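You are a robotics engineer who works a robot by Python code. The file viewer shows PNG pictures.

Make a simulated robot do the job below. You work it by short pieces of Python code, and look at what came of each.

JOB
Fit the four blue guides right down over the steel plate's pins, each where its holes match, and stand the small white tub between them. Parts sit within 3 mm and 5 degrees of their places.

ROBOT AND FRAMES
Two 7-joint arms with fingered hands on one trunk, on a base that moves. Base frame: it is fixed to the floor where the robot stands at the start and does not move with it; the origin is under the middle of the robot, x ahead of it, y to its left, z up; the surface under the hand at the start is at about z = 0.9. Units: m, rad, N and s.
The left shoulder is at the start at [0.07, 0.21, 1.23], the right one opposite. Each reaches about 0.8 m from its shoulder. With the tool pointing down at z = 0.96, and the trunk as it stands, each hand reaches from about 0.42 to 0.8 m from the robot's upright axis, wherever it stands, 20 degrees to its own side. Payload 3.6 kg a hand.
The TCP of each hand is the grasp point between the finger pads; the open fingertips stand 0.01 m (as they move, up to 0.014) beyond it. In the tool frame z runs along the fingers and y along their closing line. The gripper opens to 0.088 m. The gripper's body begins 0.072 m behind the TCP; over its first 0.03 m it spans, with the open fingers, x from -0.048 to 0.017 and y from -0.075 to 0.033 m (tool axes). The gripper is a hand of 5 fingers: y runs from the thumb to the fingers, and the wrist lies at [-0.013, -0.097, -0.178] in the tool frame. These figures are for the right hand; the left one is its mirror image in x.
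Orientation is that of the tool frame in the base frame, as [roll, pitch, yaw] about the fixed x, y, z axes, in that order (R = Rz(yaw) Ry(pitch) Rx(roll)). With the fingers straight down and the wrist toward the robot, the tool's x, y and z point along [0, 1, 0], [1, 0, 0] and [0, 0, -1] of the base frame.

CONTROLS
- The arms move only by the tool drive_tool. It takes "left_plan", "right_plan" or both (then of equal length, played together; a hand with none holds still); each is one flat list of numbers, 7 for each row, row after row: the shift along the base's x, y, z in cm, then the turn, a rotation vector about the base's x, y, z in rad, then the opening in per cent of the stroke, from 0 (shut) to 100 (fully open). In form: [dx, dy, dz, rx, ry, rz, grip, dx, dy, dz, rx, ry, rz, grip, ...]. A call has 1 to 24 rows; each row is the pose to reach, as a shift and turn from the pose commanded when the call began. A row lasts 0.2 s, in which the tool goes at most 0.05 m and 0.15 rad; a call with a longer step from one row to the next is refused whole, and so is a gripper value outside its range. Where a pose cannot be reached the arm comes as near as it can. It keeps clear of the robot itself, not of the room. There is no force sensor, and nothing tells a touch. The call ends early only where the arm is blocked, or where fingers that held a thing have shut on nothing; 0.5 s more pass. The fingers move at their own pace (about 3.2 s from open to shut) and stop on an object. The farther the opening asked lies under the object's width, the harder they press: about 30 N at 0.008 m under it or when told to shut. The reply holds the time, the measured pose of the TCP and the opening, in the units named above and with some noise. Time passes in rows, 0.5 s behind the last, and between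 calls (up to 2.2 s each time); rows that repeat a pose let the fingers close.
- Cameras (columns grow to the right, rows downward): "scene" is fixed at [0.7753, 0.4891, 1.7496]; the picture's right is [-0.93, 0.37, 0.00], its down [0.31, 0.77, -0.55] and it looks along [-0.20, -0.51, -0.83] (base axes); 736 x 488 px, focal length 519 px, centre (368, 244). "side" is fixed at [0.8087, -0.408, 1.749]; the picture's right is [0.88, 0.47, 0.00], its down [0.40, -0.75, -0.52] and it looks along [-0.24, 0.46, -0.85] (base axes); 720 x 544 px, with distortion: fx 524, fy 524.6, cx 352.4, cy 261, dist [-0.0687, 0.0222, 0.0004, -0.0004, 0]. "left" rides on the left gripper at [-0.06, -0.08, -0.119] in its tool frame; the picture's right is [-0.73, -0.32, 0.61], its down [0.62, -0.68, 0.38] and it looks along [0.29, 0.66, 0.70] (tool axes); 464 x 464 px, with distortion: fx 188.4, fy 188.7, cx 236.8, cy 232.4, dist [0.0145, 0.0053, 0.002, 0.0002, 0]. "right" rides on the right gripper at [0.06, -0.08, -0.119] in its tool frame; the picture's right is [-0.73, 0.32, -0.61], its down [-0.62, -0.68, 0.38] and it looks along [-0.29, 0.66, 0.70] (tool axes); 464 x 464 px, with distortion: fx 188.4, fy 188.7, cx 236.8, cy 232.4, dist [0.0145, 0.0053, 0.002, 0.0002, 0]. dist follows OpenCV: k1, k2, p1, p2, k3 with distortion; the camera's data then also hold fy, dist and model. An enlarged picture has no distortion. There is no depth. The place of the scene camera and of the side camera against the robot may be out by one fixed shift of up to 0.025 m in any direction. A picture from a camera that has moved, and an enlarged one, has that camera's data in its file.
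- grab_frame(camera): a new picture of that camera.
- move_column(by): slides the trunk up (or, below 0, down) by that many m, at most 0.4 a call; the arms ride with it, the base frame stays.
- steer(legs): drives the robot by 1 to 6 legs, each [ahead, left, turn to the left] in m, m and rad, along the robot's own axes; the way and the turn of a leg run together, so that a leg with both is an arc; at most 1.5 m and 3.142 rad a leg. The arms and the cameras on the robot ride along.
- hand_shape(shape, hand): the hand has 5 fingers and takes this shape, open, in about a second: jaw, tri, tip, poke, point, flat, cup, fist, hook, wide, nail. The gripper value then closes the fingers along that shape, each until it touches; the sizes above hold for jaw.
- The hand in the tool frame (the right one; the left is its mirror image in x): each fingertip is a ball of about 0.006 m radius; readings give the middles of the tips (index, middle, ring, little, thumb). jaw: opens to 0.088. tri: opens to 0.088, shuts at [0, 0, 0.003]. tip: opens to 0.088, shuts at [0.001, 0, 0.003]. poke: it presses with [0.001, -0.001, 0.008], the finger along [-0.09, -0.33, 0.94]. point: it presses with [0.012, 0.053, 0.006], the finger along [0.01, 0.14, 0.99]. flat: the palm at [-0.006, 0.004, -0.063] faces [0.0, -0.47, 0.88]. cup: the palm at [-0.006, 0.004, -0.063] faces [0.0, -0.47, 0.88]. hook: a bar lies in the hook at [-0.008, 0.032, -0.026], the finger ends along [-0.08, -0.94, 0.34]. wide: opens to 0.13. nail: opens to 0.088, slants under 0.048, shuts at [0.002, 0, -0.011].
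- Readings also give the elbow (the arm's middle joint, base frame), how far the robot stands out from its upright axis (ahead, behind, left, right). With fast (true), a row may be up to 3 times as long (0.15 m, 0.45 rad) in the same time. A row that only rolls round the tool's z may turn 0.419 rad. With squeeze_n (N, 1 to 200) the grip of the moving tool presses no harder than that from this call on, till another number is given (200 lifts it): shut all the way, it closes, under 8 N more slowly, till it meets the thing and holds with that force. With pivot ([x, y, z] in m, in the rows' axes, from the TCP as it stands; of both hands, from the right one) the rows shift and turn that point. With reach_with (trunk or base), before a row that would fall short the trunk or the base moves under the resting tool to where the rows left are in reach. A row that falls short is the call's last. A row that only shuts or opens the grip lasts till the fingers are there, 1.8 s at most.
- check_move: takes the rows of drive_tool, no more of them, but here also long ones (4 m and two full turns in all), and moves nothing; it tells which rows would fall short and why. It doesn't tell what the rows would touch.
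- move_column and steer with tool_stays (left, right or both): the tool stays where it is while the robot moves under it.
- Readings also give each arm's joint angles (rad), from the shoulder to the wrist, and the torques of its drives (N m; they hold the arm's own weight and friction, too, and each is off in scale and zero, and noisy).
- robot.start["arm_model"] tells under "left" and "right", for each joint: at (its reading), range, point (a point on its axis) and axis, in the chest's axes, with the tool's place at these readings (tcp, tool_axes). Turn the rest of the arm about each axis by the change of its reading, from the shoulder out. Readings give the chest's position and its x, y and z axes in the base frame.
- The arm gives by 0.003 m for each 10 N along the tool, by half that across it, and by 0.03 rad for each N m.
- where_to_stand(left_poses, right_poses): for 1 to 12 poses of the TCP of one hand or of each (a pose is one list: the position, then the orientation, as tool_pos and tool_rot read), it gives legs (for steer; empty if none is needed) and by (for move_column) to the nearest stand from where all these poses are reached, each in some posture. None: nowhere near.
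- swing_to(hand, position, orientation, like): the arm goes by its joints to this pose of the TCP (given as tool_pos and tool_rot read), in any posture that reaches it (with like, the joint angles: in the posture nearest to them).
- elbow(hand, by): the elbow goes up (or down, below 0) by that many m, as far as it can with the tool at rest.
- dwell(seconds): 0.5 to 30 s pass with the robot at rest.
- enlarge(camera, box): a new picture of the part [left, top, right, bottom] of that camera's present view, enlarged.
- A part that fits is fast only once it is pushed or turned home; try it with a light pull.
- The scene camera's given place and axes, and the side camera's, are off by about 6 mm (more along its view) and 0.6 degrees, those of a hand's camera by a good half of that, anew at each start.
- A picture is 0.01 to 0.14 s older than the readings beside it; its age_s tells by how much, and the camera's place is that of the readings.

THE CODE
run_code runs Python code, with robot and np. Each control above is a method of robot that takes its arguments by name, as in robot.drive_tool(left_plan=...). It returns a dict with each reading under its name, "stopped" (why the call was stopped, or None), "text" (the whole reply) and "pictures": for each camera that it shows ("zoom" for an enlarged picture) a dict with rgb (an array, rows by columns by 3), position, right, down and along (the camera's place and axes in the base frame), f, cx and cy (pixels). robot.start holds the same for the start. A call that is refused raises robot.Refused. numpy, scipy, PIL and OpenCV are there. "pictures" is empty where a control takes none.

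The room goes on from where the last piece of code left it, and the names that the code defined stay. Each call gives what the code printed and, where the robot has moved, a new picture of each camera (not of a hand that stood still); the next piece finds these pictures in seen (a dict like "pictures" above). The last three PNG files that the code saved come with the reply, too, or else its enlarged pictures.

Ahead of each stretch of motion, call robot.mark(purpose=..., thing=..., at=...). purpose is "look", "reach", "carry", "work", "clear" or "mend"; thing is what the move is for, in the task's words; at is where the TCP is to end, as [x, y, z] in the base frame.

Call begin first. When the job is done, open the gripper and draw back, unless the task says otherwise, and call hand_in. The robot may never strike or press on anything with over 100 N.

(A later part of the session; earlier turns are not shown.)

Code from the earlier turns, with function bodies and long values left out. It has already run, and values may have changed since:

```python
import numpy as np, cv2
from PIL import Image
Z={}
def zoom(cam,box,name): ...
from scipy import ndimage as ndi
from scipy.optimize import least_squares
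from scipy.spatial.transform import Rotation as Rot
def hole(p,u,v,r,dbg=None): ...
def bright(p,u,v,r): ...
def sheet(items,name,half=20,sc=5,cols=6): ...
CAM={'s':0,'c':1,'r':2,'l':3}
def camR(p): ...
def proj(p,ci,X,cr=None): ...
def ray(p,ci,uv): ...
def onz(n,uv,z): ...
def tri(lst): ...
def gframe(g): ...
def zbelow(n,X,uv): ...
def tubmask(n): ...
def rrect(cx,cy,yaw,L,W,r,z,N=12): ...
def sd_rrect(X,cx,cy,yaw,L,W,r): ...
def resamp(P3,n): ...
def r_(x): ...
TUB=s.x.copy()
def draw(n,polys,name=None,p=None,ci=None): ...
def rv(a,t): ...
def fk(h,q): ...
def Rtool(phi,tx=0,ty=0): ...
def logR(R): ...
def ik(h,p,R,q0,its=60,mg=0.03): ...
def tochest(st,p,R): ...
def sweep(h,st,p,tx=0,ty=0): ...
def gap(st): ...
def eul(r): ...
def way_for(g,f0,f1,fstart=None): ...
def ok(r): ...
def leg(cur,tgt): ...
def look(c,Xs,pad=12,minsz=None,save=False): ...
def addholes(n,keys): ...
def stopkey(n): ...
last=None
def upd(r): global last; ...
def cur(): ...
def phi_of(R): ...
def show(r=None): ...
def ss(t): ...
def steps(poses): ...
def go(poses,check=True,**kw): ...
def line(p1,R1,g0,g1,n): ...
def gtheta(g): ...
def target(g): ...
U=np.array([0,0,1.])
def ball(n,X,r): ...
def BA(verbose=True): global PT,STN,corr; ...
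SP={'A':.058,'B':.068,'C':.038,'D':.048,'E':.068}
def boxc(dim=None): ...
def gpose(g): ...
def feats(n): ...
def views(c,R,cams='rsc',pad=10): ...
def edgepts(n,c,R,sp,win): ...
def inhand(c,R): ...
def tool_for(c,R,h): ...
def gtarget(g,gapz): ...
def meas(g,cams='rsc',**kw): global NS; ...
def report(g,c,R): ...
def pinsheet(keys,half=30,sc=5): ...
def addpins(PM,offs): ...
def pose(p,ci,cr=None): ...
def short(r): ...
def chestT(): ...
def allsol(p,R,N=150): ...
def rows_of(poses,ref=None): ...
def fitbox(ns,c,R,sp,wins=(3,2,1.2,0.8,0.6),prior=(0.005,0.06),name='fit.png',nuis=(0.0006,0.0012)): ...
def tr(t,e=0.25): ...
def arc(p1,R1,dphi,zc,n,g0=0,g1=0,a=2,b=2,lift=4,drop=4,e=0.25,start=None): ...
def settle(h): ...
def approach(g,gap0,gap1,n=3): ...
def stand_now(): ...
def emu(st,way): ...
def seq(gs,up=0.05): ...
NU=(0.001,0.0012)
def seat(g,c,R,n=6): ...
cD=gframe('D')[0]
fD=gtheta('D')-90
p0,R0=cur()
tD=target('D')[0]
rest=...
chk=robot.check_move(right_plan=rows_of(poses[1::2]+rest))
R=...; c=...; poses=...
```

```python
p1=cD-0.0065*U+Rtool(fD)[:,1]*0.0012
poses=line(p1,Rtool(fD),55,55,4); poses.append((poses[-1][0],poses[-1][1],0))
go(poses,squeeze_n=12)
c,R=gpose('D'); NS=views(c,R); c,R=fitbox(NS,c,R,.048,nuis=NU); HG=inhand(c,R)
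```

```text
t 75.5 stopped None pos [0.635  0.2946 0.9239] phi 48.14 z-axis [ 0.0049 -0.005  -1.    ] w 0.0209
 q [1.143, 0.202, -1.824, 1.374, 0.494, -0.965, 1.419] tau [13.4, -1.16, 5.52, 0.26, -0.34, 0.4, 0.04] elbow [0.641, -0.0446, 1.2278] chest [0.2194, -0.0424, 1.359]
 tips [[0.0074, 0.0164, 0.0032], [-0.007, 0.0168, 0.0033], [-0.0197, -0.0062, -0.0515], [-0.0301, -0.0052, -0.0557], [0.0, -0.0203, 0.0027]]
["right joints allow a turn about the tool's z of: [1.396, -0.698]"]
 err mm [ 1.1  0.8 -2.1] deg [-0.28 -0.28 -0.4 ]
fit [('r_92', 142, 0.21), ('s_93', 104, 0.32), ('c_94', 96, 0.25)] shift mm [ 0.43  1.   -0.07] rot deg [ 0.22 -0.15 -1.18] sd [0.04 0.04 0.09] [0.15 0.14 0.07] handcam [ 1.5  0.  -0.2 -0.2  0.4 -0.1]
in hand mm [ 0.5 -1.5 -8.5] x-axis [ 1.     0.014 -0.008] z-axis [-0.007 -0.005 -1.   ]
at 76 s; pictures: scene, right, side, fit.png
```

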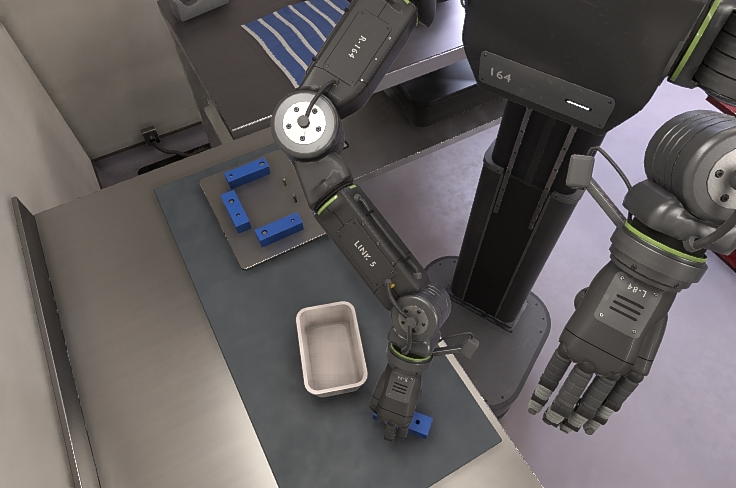

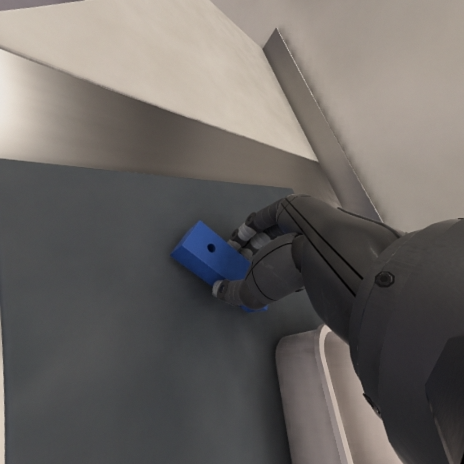

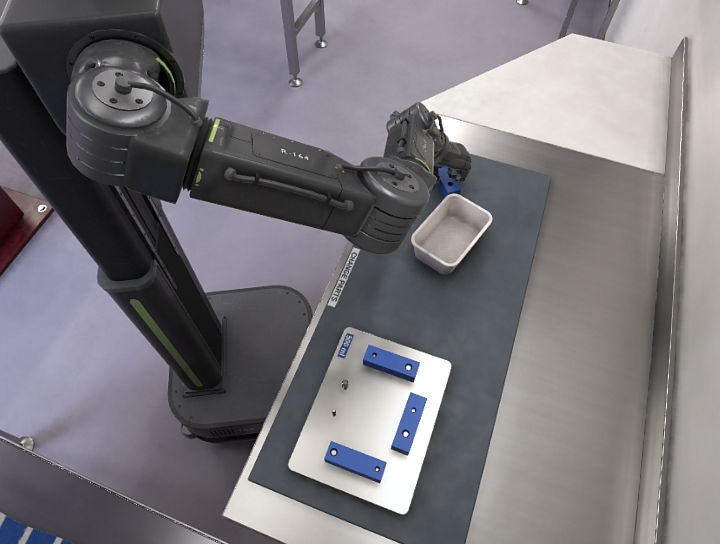

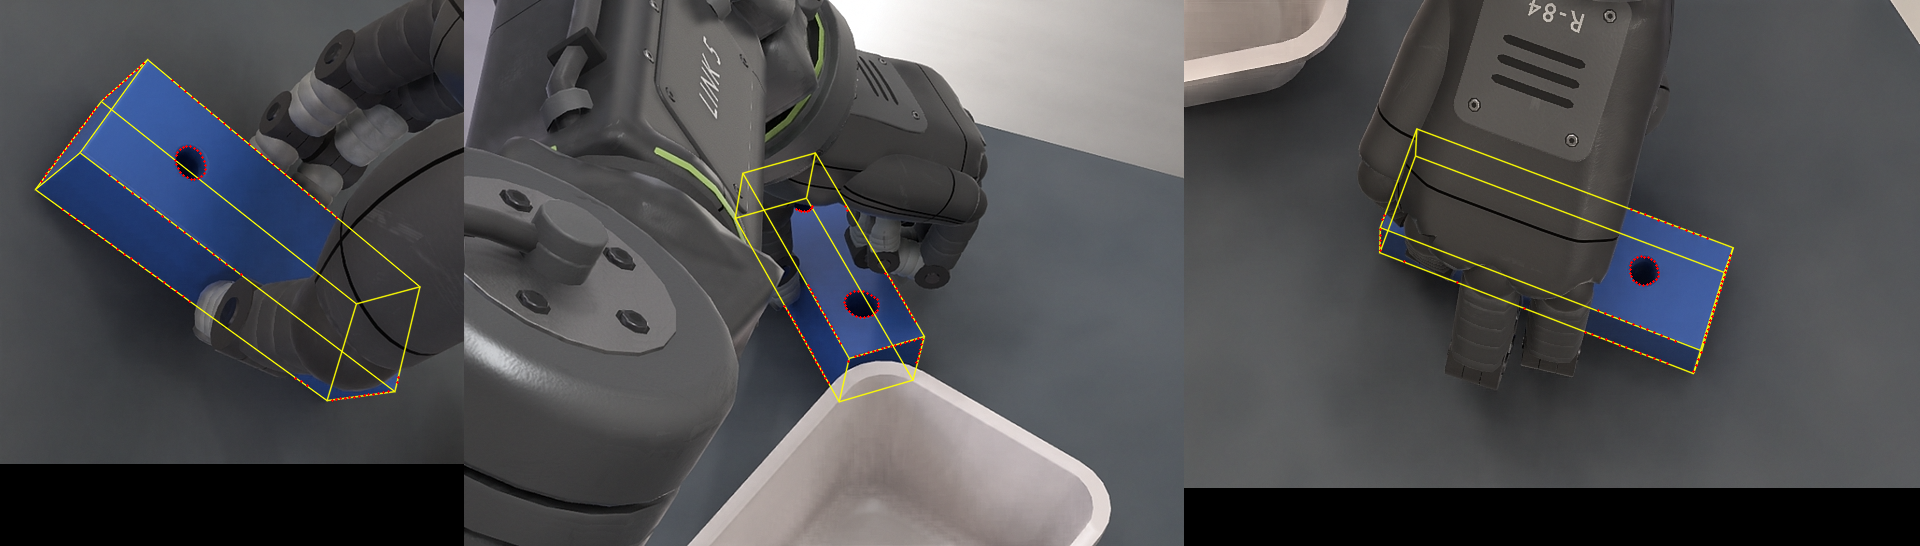

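```python
p1,R1=tool_for(*gtarget('D',0.0065),HG)
poses=arc(p1,R1,140,1.0,24,a=2,b=0,e=0.2,drop=5)
robot.mark(purpose='carry',thing='blue guide (48 mm hole spacing)',at=[float(p1[0]),float(p1[1]),float(p1[2]-0.028)])
print(steps(poses),p1,phi_of(R1))
if go(poses): c,R=meas('D',nuis=NU); HG=inhand(c,R)
```

```text
[0.028 0.139] [ 0.66155877 -0.20340457  0.96279548] -172.05608349349342
t 81.7 stopped None pos [ 0.6613 -0.2035  0.9644] phi -172.05 z-axis [ 0.0082  0.0032 -1.    ] w 0.0208
 q [1.424, 1.361, -2.135, 1.799, 1.887, -1.314, -2.398] tau [7.22, 1.57, 5.11, 0.33, 0.27, -0.1, 0.09] elbow [0.6347, -0.3704, 1.3322] chest [0.2194, -0.0445, 1.3594]
 tips [[0.0074, 0.0164, 0.0032], [-0.0073, 0.0164, 0.0039], [-0.0215, -0.0041, -0.055], [-0.0306, -0.0048, -0.0588], [-0.0007, -0.0194, 0.0028]]
["right joints allow a turn about the tool's z of: [1.92, -1.222]"]
 err mm [-0.3 -0.1  1.6] deg [-0.28 -0.25  0.01]
fit [('r_95', 130, 0.24), ('s_96', 0, 0), ('c_97', 99, 0.27)] shift mm [ 0.84 -0.9  -2.39] rot deg [-0.11 -1.06  0.58] sd [0.13 0.62 0.73] [0.16 0.2  0.12] handcam [-0.4 -0.9 -0.8  0.2 -0.2  0.2]
hole bottoms minus pin tops mm: big [ 0.84 -1.07  5.5 ] small [ 1.33 -1.16  5.96] rot err [-0.39 -1.3   0.58]
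in hand mm [ 1.5 -2.2 -6.1] x-axis [ 1.     0.004 -0.012] z-axis [-0.012  0.013 -1.   ]
at 82 s; pictures: scene, right, side, fit.png
```

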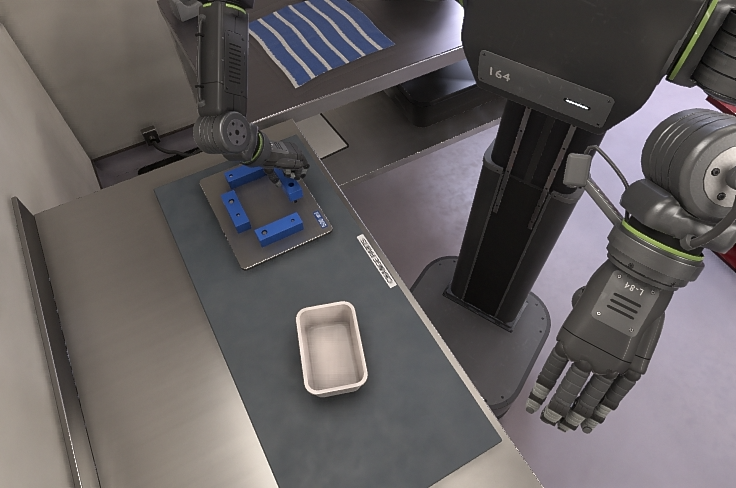

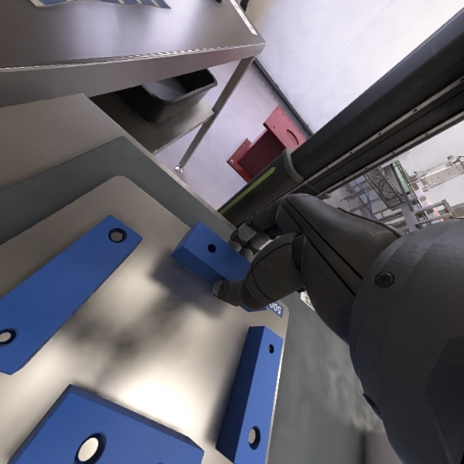

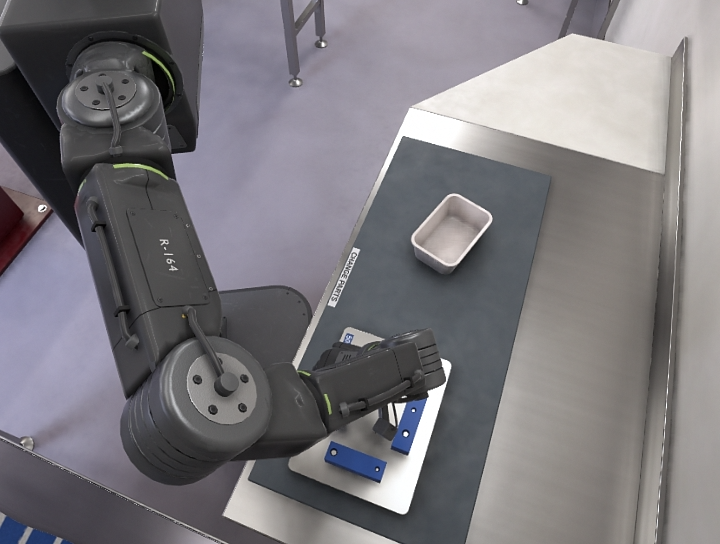

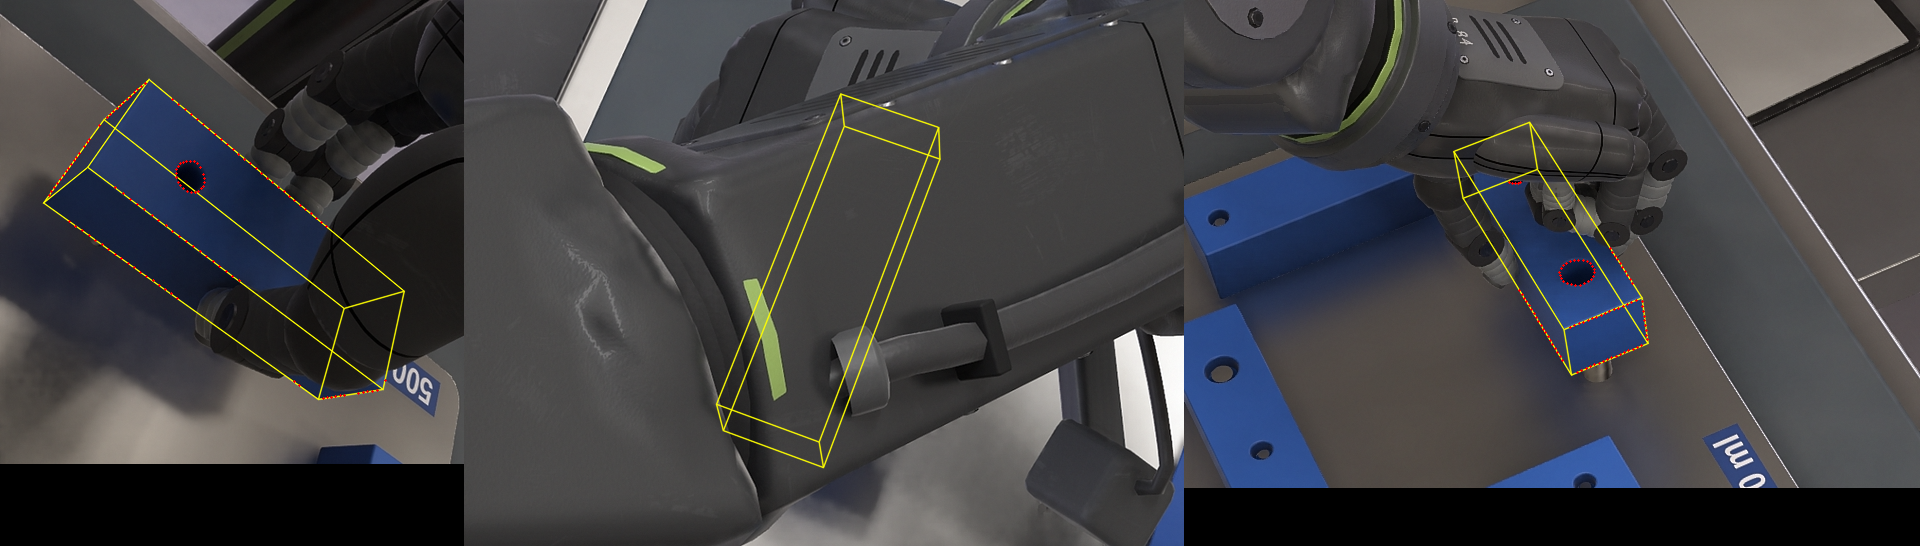

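```python
PM=pinsheet(['p6','p4','p2','p1'],half=60,sc=3)
print({k:(Z[n]['f']) for k,n in PM.items()})
```

```text
{'p6': 1125.8, 'p4': 1138.7, 'p2': 1124.7, 'p1': 1113.3}
at 82 s; pictures: pins.png
```

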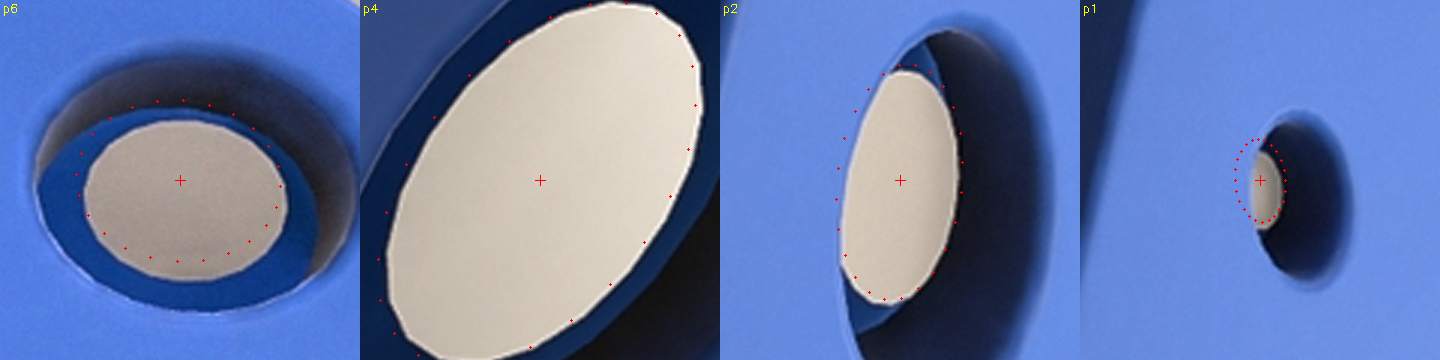

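```python
def register(PM,offs,sc=3):
    key=stopkey(list(PM.values())[0]); uv={k:proj(Z[PM[k]],2,PT[k])+np.array(o)/sc for k,o in offs.items()}
    def res(x):
        STN[key]=x
        return np.concatenate([(proj(Z[PM[k]],2,PT[k])-uv[k])/0.8 for k in uv]+[(x[:3]-[.0006,0,-.0012])/.0009,x[3:]/.0015])
    s=least_squares(res,np.zeros(6),x_scale=1e-3); res(s.x); print('reg',(s.x*1000).round(2),s.fun[:-6].round(1))
register(PM,{'p6':(6,21),'p4':(5,2),'p2':(-3,7),'p1':(-2,10.5)})
c,R=fitbox([NS[0],NS[2]],c,R,.048,nuis=(0.0002,0.0005),name=None); report('D',c,R); HG=inhand(c,R)
poses=approach('D',0.004,-0.0015,3); print(steps(poses))
if go(poses):
    c,R=meas('D','rc',nuis=NU); HG=inhand(c,R); PM=pinsheet(['p6','p4','p2','p1'],half=60,sc=3)
```

```text
reg [ 0.47 -0.57 -0.6   1.22 -1.64  0.57] [-0.2 -0.7  0.8  0.4 -0.6  0.3 -0.6 -0.3]
fit [('r_95', 132, 0.25), ('c_97', 99, 0.26)] shift mm [0.07 0.38 0.44] rot deg [-0.09 -0.01  0.06] sd [0.08 0.16 0.2 ] [0.15 0.2  0.11] handcam [-0.1  0.  -0.2 -0.1 -0.1  0.1]
hole bottoms minus pin tops mm: big [ 0.89 -0.73  5.9 ] small [ 1.43 -0.81  6.44] rot err [-0.48 -1.31  0.64]
in hand mm [ 1.2 -2.3 -6.6] x-axis [ 1.     0.003 -0.013] z-axis [-0.013  0.013 -1.   ]
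[0.003 0.027]
t 82.9 stopped None pos [ 0.6608 -0.2028  0.9572] phi -172.55 z-axis [-0.0184  0.0127 -0.9997] w 0.0208
 q [1.396, 1.337, -2.135, 1.759, 1.925, -1.302, -2.433] tau [7.26, 1.84, 4.82, -0.54, 0.31, -0.12, 0.06] elbow [0.6355, -0.3652, 1.3258] chest [0.2194, -0.0445, 1.3594]
 tips [[0.0074, 0.0164, 0.0032], [-0.0067, 0.0162, 0.0032], [-0.0215, -0.0041, -0.055], [-0.0306, -0.0048, -0.0588], [0.0009, -0.0199, 0.0024]]
["right joints allow a turn about the tool's z of: [2.094, -1.396]"]
 err mm [0.3 0.  0.4] deg [0.07 0.22 0.14]
fit [('r_102', 95, 0.25), ('c_103', 91, 0.27)] shift mm [-0.84 -1.01 -1.8 ] rot deg [ 0.01 -0.13  0.81] sd [0.14 0.63 0.75] [0.21 0.23 0.15] handcam [-0.3 -1.1 -0.8  0.4 -0.1  0. ]
hole bottoms minus pin tops mm: big [-1.   -0.91 -2.87] small [-0.2  -0.96 -2.95] rot err [0.08 0.09 0.95]
in hand mm [ 2.1 -1.4 -4.8] x-axis [ 1.    -0.012 -0.014] z-axis [-0.013  0.015 -1.   ]
at 83 s; pictures: scene, right, side, fit.png, pins.png
```

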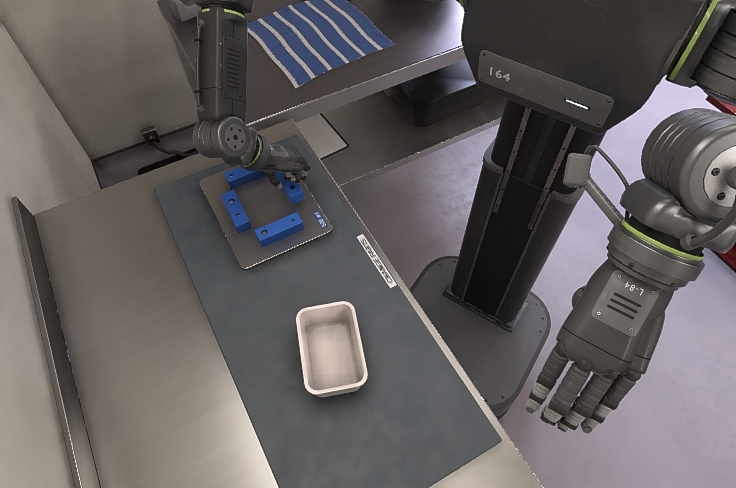

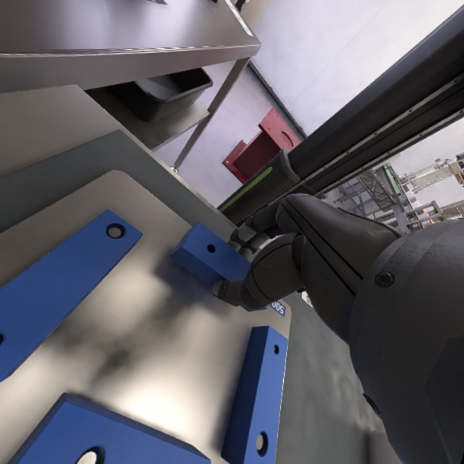

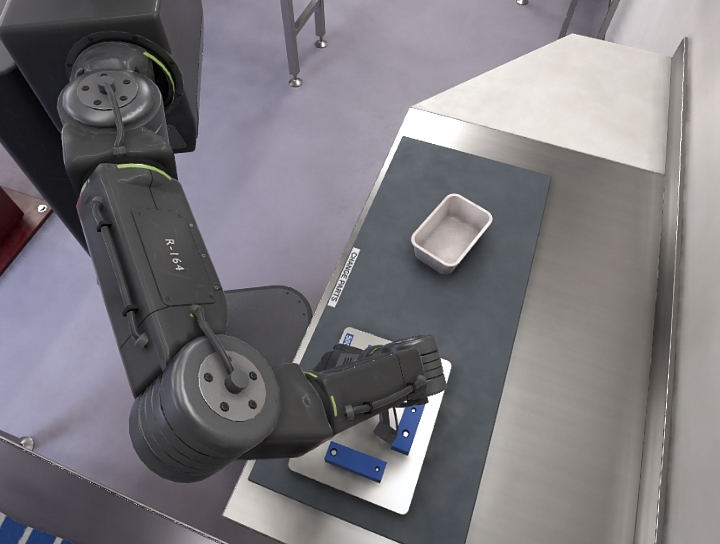

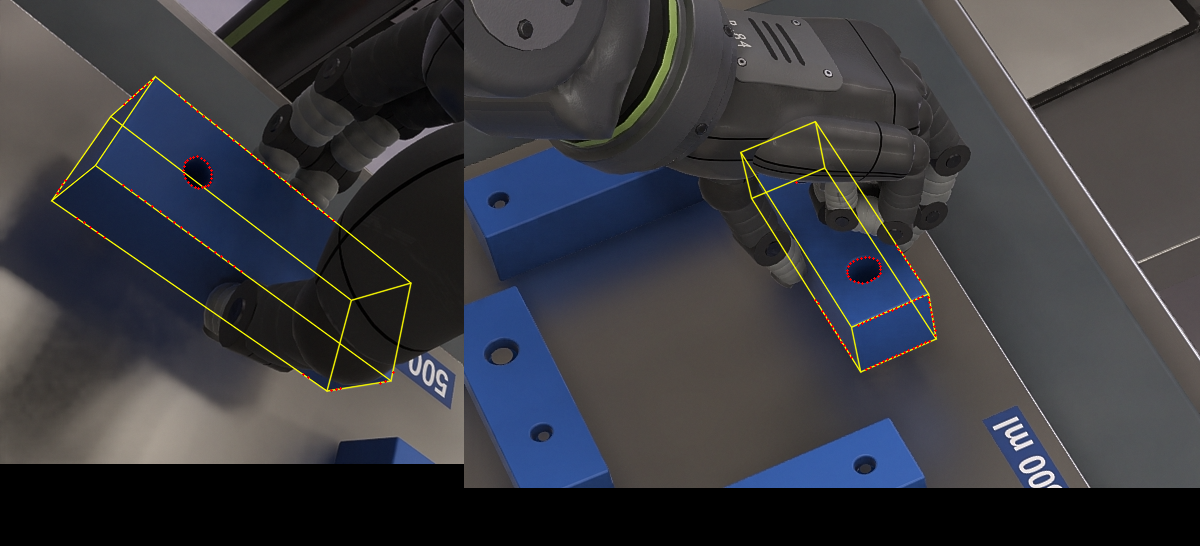

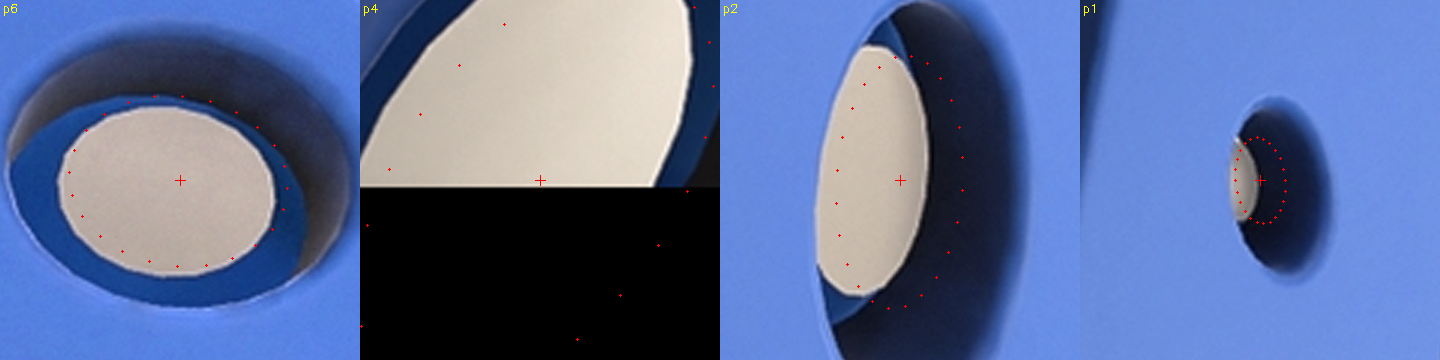

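```python
register(PM,{'p6':(-14,11),'p2':(-34,-11),'p1':(-27,0)})
c,R=fitbox(NS,c,R,.048,nuis=(0.0003,0.0006),name=None); report('D',c,R); HG=inhand(c,R)
e=c+R@[0,0,-.024]-target('D')[0]
if np.linalg.norm(e[:2])<0.0015 and seat('D',c,R):
    c,R=meas('D','rsc',nuis=NU); inhand(c,R)
```

```text
reg [ 1.12 -0.41 -0.94  0.5   0.1  -0.72] [-0.1  0.1  0.1 -0.   0.1 -0.1]
fit [('r_102', 96, 0.28), ('c_103', 90, 0.28)] shift mm [0.18 1.06 1.25] rot deg [-0.    0.04  0.03] sd [0.09 0.22 0.28] [0.2  0.22 0.14] handcam [-0.1 -0.2 -0.3  0.1 -0.1  0. ]
hole bottoms minus pin tops mm: big [-0.85  0.14 -1.62] small [-0.02  0.1  -1.7 ] rot err [0.08 0.13 0.98]
in hand mm [ 1.  -1.7 -6. ] x-axis [ 1.    -0.012 -0.014] z-axis [-0.013  0.015 -1.   ]
t 84.2 stopped None pos [ 0.6615 -0.203   0.9365] phi -172.55 z-axis [-0.0184  0.0127 -0.9997] w 0.0209
 q [1.342, 1.293, -2.138, 1.703, 1.937, -1.251, -2.463] tau [7.67, 2.81, 4.63, -0.19, 0.1, 0.17, 0.08] elbow [0.6426, -0.3542, 1.3217] chest [0.2193, -0.0444, 1.3595]
 tips [[0.0074, 0.0164, 0.0032], [-0.0067, 0.0162, 0.0032], [-0.0215, -0.0041, -0.055], [-0.0306, -0.0048, -0.0588], [0.0009, -0.0199, 0.0024]]
["right joints allow a turn about the tool's z of: [2.793, -1.571]"]
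 err mm [ 0.3 -0.3  0.8] deg [0. 0. 0.]
fit [('r_108', 80, 0.29), ('s_109', 0, 0), ('c_110', 56, 0.34)] shift mm [-0.14 -0.08  0.65] rot deg [-0.11 -0.4  -0.38] sd [0.17 0.64 0.78] [0.29 0.37 0.24] handcam [-0.6  0.8 -0.8 -0.  -0.1  0.1]
hole bottoms minus pin tops mm: big [  0.03  -0.17 -21.74] small [  0.55  -0.25 -21.68] rot err [-0.04 -0.27  0.6 ]
in hand mm [ 1.1 -1.5 -6.7] x-axis [ 1.    -0.005 -0.016] z-axis [-0.016  0.021 -1.   ]
at 84 s; pictures: scene, right, side, fit.png
```

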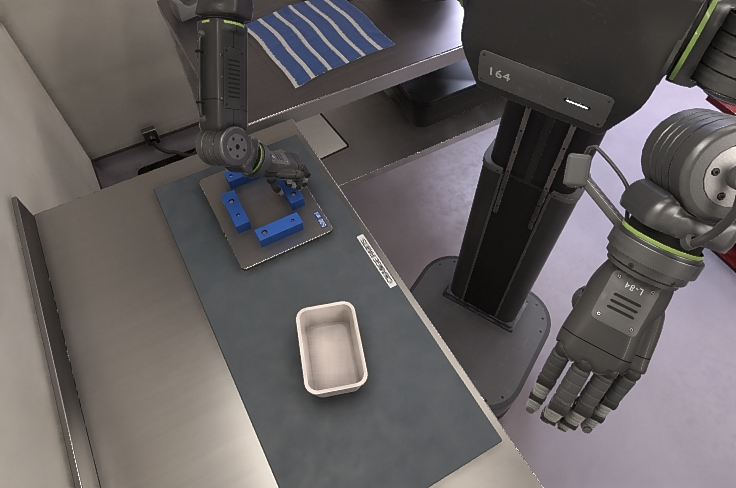

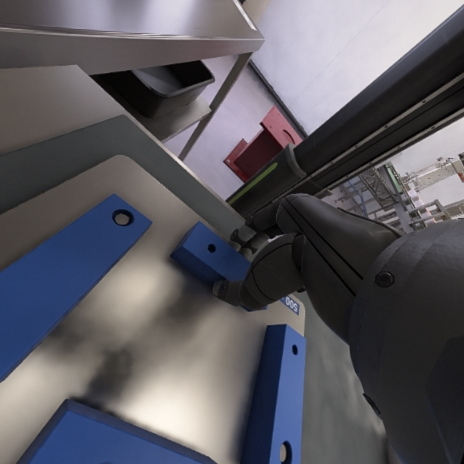

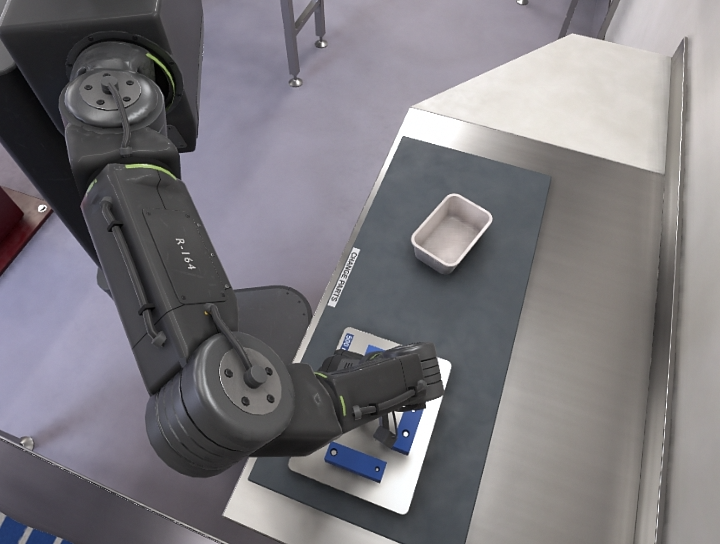

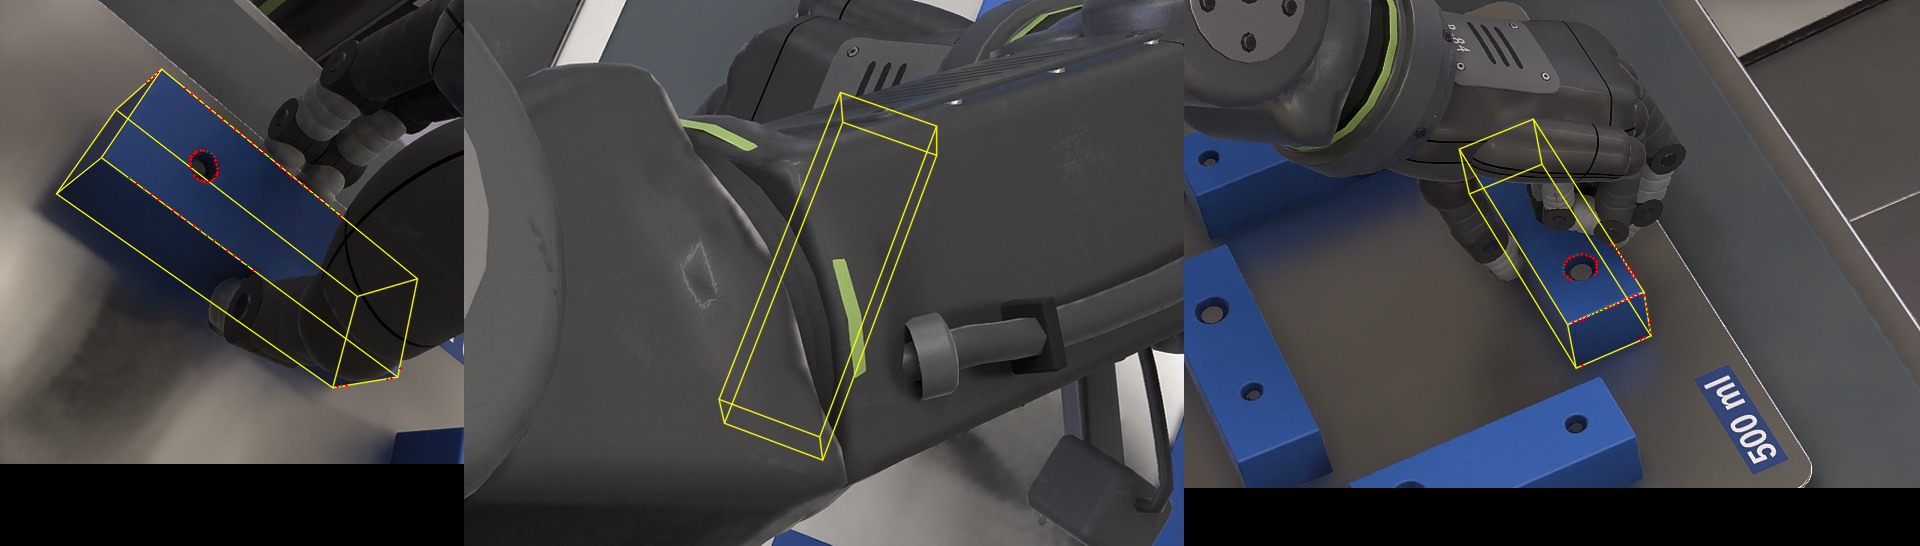

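```python
TD=np.array([0.1475,0.0975,0.020,0.006])  # rim length, width, corner radius, rim breadth
def rimloc(td,inset,N=120):
    P=resamp(rrect(0,0,0,td[0]-2*inset,td[1]-2*inset,td[2]-inset,0),N); return P
def fittub(ns,c,R,free=False,wins=(4,2,1.2,0.8),name='fit.png',tilt=0.05):
    global TD
    c0,R0=c.copy(),R.copy(); x=np.zeros(16)
    keys=[stopkey(n) for n in ns if n[0]=='r']; base={k:STN.get(k,np.array([.0006,0,-.0012,0,0,0])).copy() for k in keys}
    def setn(x):
        for k in keys: STN[k]=base[k]+x[10:16]
    for win in wins:
        E={}; setn(x)
        for n in ns:
            p=Z[n];ci=CAM[n[0]]; t,_=pose(p,ci); g=ndi.gaussian_filter(p['rgb'][...,0].astype(float),0.7); E[n]=[]
            w=max(2,win*p['f']/np.linalg.norm(c-t)/1000); ts=np.arange(-w-4,w+4.01,.25); td=TD+x[6:10]
            for j,ins in enumerate((0,td[3])):
                P=rimloc(td,ins); W=c+P@R.T; q=proj(p,ci,W); qc=proj(p,ci,c)
                for i in range(len(P)):
                    u=q[i]
                    if not(w+5<u[0]<g.shape[1]-w-5 and w+5<u[1]<g.shape[0]-w-5): continue
                    tg=q[(i+1)%len(P)]-q[i-1]; nr=np.array([-tg[1],tg[0]])/np.linalg.norm(tg)
                    if nr@(u-qc)<0: nr=-nr
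                    T3=W[(i+1)%len(P)]-W[i-1]; out=np.cross(T3,R[:,2]); out/=np.linalg.norm(out); facing=out@(t-W[i])/np.linalg.norm(t-W[i])
                    if j==0 and facing>0: continue
                    pr=ndi.map_coordinates(g,[u[1]+ts*nr[1],u[0]+ts*nr[0]],order=1); d=ndi.gaussian_filter1d(pr,3,order=1)*4*(-1 if j==0 else 1); d[np.abs(ts)>w]=0; k=d.argmax()
                    rimside=pr[k-12] if j==0 else pr[k+12]
                    if abs(ts[k])<w-.3 and d[k]>4 and rimside>110: E[n].append((j,i,u+ts[k]*nr,nr))
        def res(x,split=False):
            setn(x); cc=c0+x[:3]; RR=Rot.from_rotvec(x[3:6]).as_matrix()@R0; td=TD+x[6:10]; PP=[rimloc(td,0),rimloc(td,td[3])]; r=[]
            for n in ns:
                if not E[n]: r.append(np.zeros(0)); continue
                u=proj(Z[n],CAM[n[0]],cc+np.array([PP[e[0]][e[1]] for e in E[n]])@RR.T); r.append(((u-[e[2] for e in E[n]])*[e[3] for e in E[n]]).sum(1))
            if split: return r
            r=np.concatenate(r); r=np.sign(r)*np.sqrt(2*.36*(np.sqrt(1+r*r/.36)-1))
            return np.r_[r,x[:3]/.01,x[3:5]/tilt,x[5]/.1,x[6:10]/(.003 if free else 2e-6),x[10:13]/.001,x[13:]/.0012]
        s=least_squares(res,x,x_scale=1e-3); x=s.x; c=c0+x[:3]; R=Rot.from_rotvec(x[3:6]).as_matrix()@R0
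    rs=res(x,True); sd=np.sqrt(np.diag(np.linalg.inv(s.jac.T@s.jac)))
    if free: TD=TD+x[6:10]
    print('tub',[(n,len(r),round(float(np.sqrt(np.mean(r**2))),2) if len(r) else 0) for n,r in zip(ns,rs)],c.round(4),'yaw',np.degrees(np.arctan2(R[1,0],R[0,0])).round(2),'up',R[:,2].round(4),'sd',(sd[:3]*1000).round(2),np.degrees(sd[3:6]).round(2),'dims',TD.round(4))
    if name:
        ims=[]
        for n in ns:
            im=Z[n]['rgb'].copy()
            for ins in (0,TD[3]): cv2.polylines(im,[np.round(proj(Z[n],CAM[n[0]],c+rimloc(TD,ins)@R.T)*16).astype(np.int32)],True,(0,200,0),1,cv2.LINE_AA,4)
            for e in E[n]: cv2.circle(im,tuple(np.round(e[2]).astype(int)),1,(255,0,0),-1)
            ims.append(np.pad(im,((0,546-im.shape[0]),(0,0),(0,0))))
        Image.fromarray(np.hstack(ims)).save(name)
    setn(0*x); return c,R
def tviews(c,R,cams): return [look(k,np.vstack([c+rimloc(TD,0,20)@R.T,c-.054*U+rimloc(TD,.01,20)@R.T]),pad=10) for k in cams]
cT=np.array([TUB[0],TUB[1]-0.0005,TUB[6]+0.004]); RT=rv(U,TUB[2])
cT,RT=fittub(tviews(cT,RT,'sc'),cT,RT,free=True)
yT=np.degrees(np.arctan2(RT[1,0],RT[0,0]))
tT=np.mean([target(g)[0] for g in 'ABCD'],0); yTt=np.mean([(target(g)[1])%90 for g in 'ABCD'])+90; tT[2]=cT[2]+0.011
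print(tT,yTt,(target('A')[0]+target('B')[0])/2,(target('C')[0]+target('D')[0])/2)
p0,R0=cur()
for dz in (0.035,0.05):
    w=[(p0+.06*U,R0,55),(cT+dz*U,Rtool(yT+90),55),(cT-.015*U,Rtool(yT+90),55),(cT+dz*U,Rtool(yT+90),55),(tT+.04*U,Rtool(yTt+94),55),(tT-.015*U,Rtool(yTt+94),55),(tT+.06*U,Rtool(yTt+94),55)]
    print(short(robot.check_move(right_plan=rows_of(w))))
```

```text
tub [('s_111', 182, 0.16), ('c_112', 210, 0.17)] [0.6997 0.1563 0.9637] yaw 79.24 up [-0.0012  0.0005  1.    ] sd [0.03 0.04 0.07] [0.05 0.12 0.04] dims [0.1478 0.098  0.0205 0.0054]
[ 0.71946213 -0.19666697  0.97466462] 97.22761664738113 [ 0.71945412 -0.19665966  0.94082848] [ 0.71947013 -0.19667429  0.94082848]
row 7: joint 3, 6 at its end ; short by 0.014 m and 0.0 
row 7: joint 3, 6 at its end ; short by 0.014 m and 0.0
at 84 s; pictures: scene, side, fit.png
```

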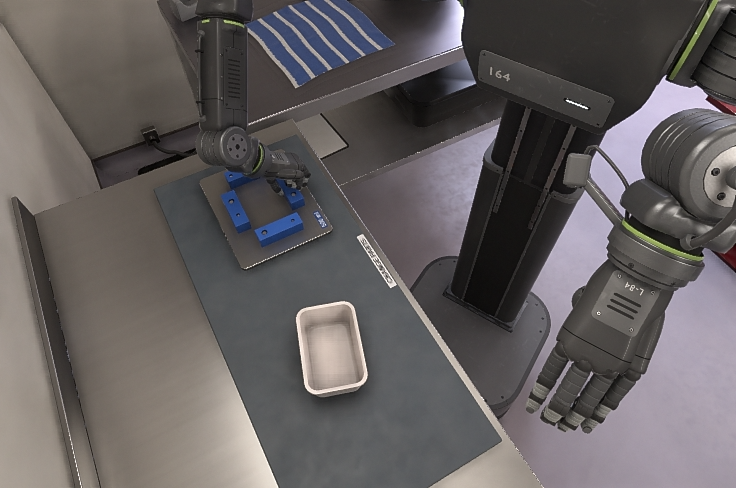

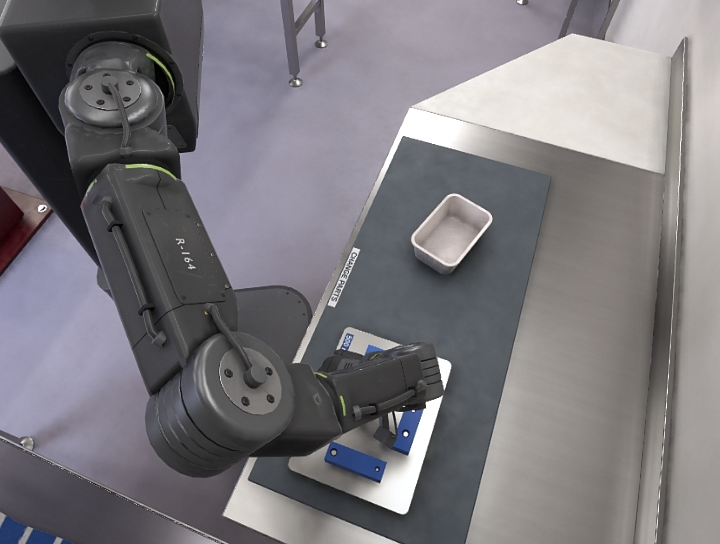

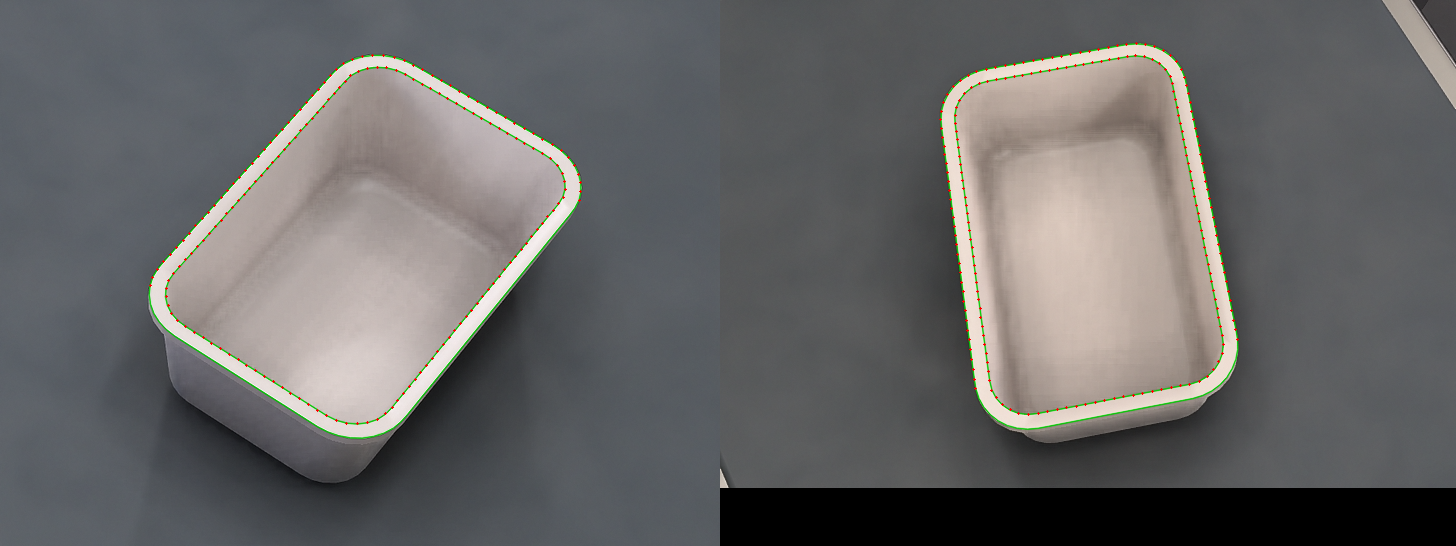

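```python
p0,R0=cur()
robot.mark(purpose='clear',thing='blue guide (48 mm hole spacing)',at=[float(x) for x in p0+0.05*U])
upd(robot.drive_tool(right_plan=[0,0,0,0,0,0,50])); show()
fT=yT+90; pg=cT+Rtool(fT)[:,0]*0.005-0.010*U
robot.mark(purpose='reach',thing='small white tub',at=[float(x) for x in pg])
poses=arc(pg+0.045*U,Rtool(fT),fT-(phi_of(R0)%360),1.0,15,g0=55,g1=100,a=2,b=0,e=0.3,lift=4); print(steps(poses))
if last['right_gripper_width']>0.036 and go(poses):
    upd(robot.hand_shape(shape='wide',hand='right')); show()
    c,R=fittub(tviews(cT,RT,'rsc'),cT,RT)
    for g in 'ABCD':
        c,R=gtarget(g,-0.0215); c,R=fitbox(views(c,R,'sc'),c,R,SP[g],name=None); report(g,c,R)
```

```text
t 86.1 stopped None pos [ 0.6615 -0.202   0.9366] phi -172.55 z-axis [-0.0184  0.0127 -0.9997] w 0.0436
 q [1.342, 1.293, -2.138, 1.703, 1.936, -1.25, -2.464] tau [7.92, 2.68, 4.49, -0.16, 0.25, -0.14, 0.07] elbow [0.6426, -0.3542, 1.3217] chest [0.2194, -0.0444, 1.3594]
 tips [[0.0074, 0.0278, 0.0039], [-0.0084, 0.0274, 0.0037], [-0.0213, -0.0047, -0.0474], [-0.0314, -0.0067, -0.0525], [-0.0006, -0.0291, 0.0033]]
[0.039 0.035]
t 90.5 stopped None pos [0.6992 0.1507 0.9977] phi 169.50 z-axis [-0.0024  0.0015 -1.    ] w 0.0831
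 q [1.389, 0.44, -1.897, 1.077, 2.286, -1.293, -1.934] tau [16.33, 1.08, 5.33, -0.83, 0.37, 0.08, 0.1] elbow [0.6899, -0.1019, 1.298] chest [0.2192, -0.0427, 1.3593]
 tips [[0.0067, 0.0487, 0.0019], [-0.0076, 0.0486, 0.003], [-0.0209, -0.0058, -0.0457], [-0.0314, -0.007, -0.0521], [0.0, -0.0501, 0.0011]]
["right joints allow a turn about the tool's z of: [1.222, -0.349]"]
 err mm [ 0.5 -0.7 -1. ] deg [0.08 0.14 0.26]
t 91.4 stopped None pos [0.6993 0.1506 0.9977] phi 169.50 z-axis [-0.0024  0.0015 -1.    ] w 0.1283
 q [1.389, 0.442, -1.897, 1.077, 2.286, -1.295, -1.934] tau [15.9, 0.52, 5.41, -0.93, 0.47, -0.02, 0.01] elbow [0.6899, -0.1019, 1.298] chest [0.2191, -0.0427, 1.3593]
 tips [[0.0051, 0.0683, -0.0099], [-0.0092, 0.0695, -0.0089], [-0.024, 0.0609, -0.0081], [-0.0399, 0.0575, -0.0234], [0.0007, -0.07, -0.0122]]
tub [('r_113', 152, 0.19), ('s_114', 24, 0.36), ('c_115', 85, 0.32)] [0.6996 0.1564 0.9638] yaw 79.25 up [-0.     -0.0016  1.    ] sd [0.05 0.11 0.17] [0.18 0.14 0.07] dims [0.1478 0.098  0.0205 0.0054]
fit [('s_116', 152, 0.3), ('c_117', 100, 0.19)] shift mm [-0.01  0.51  0.09] rot deg [-0.54 -0.17 -0.01] sd [0.04 0.04 0.09] [0.34 0.2  0.09] handcam [ 0.  0. -0.  0.  0. -0.]
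hole bottoms minus pin tops mm: big [  0.12   0.29 -21.36] small [  0.01   0.28 -21.47] rot err [-0.54 -0.17 -0.01]
fit [('s_118', 174, 0.22), ('c_119', 10, 0.25)] shift mm [-0.08  0.38  0.11] rot deg [-0.29 -0.93 -0.05] sd [0.08 0.12 0.68] [0.2  0.41 0.09] handcam [ 0.  0.  0.  0.  0. -0.]
hole bottoms minus pin tops mm: big [  0.22   0.28 -21.91] small [  0.4    0.25 -20.86] rot err [-0.29 -0.93 -0.05]
fit [('s_120', 185, 0.22), ('c_121', 0, 0)] shift mm [-0.13  1.11 -1.71] rot deg [-0.61 -0.   -1.12] sd [0.04 0.33 1.24] [0.29 0.5  0.07] handcam [ 0.  0. -0.  0. -0.  0.]
hole bottoms minus pin tops mm: big [ -0.49   0.75 -23.01] small [  0.23   0.96 -23.41] rot err [-0.61 -0.   -1.12]
fit [('s_122', 156, 0.32), ('c_123', 124, 0.27)] shift mm [0.1  0.34 0.15] rot deg [-0.14 -0.33  0.59] sd [0.04 0.04 0.08] [0.14 0.4  0.07] handcam [-0.  0. -0.  0. -0. -0.]
hole bottoms minus pin tops mm: big [ -0.01   0.33 -21.42] small [  0.49   0.24 -21.27] rot err [-0.14 -0.33  0.59]
at 91 s; pictures: scene, right, side, fit.png
```

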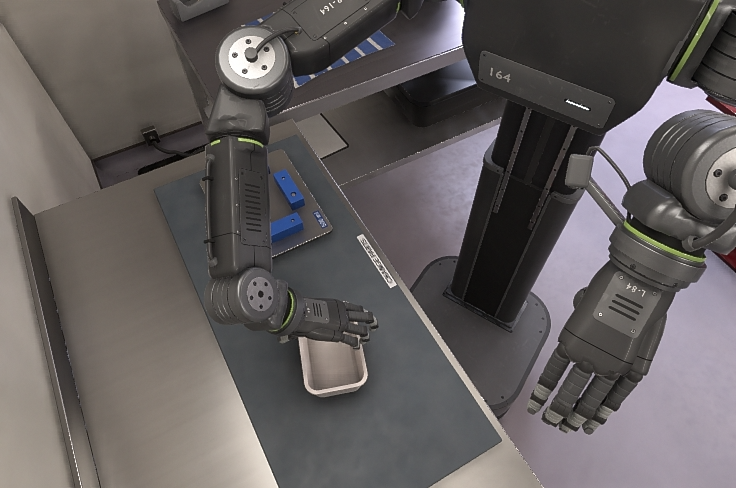

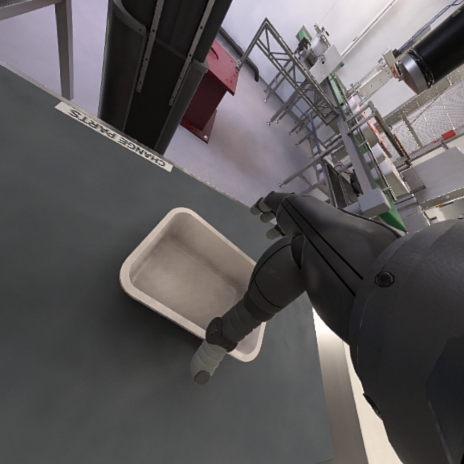

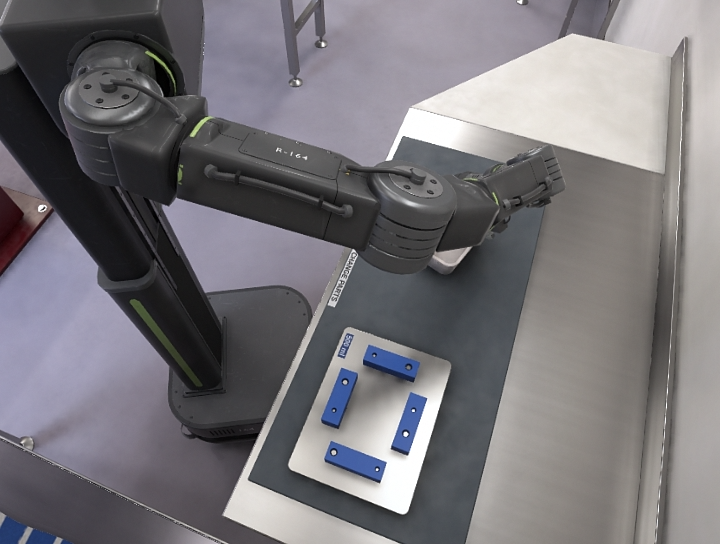

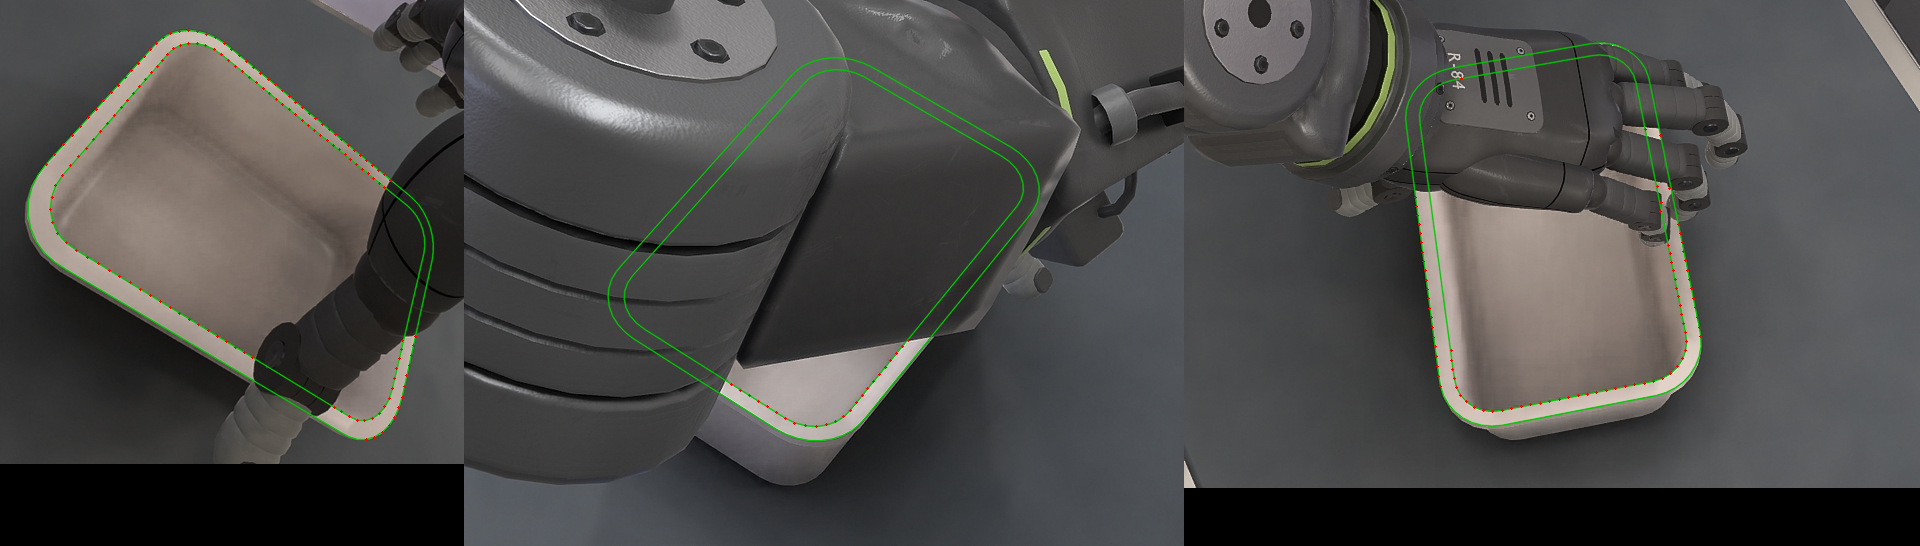

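```python
pg=cT+Rtool(fT)[:,0]*0.005+Rtool(fT)[:,1]*0.001-0.008*U
poses=line(pg,Rtool(fT),100,100,4); poses.append((poses[-1][0],poses[-1][1],0))
go(poses,squeeze_n=12)
c,R=fittub(tviews(cT,RT,'rsc'),cT,RT,wins=(5,3,2,1.2,0.8)); HT=inhand(c,R)
```

```text
t 95.4 stopped None pos [0.6968 0.151  0.9559] phi 168.93 z-axis [ 0.0043 -0.0019 -1.    ] w 0.0873
 q [1.295, 0.384, -1.883, 0.958, 2.257, -1.274, -1.99] tau [14.41, 0.33, 4.48, -1.13, 0.28, 0.13, 0.03] elbow [0.6754, -0.0889, 1.2695] chest [0.2188, -0.0428, 1.3593]
 tips [[0.005, 0.0483, 0.0017], [-0.0086, 0.0441, 0.0033], [-0.0229, 0.045, 0.0], [-0.0353, 0.0415, -0.0132], [0.0011, -0.0523, 0.0005]]
["right joints allow a turn about the tool's z of: [1.222, -0.349]"]
 err mm [-1.  -0.6  0.2] deg [-0.11 -0.25 -0.31]
tub [('r_124', 135, 0.54), ('s_125', 22, 0.52), ('c_126', 93, 0.58)] [0.7005 0.1562 0.9634] yaw 79.12 up [-0.0232  0.0021  0.9997] sd [0.07 0.06 0.14] [0.1  0.13 0.07] dims [0.1478 0.098  0.0205 0.0054]
in hand mm [-5.8 -2.7 -7.5] x-axis [-1.     0.003 -0.003] z-axis [ 0.003  0.019 -1.   ]
at 95 s; pictures: scene, right, side, fit.png
```

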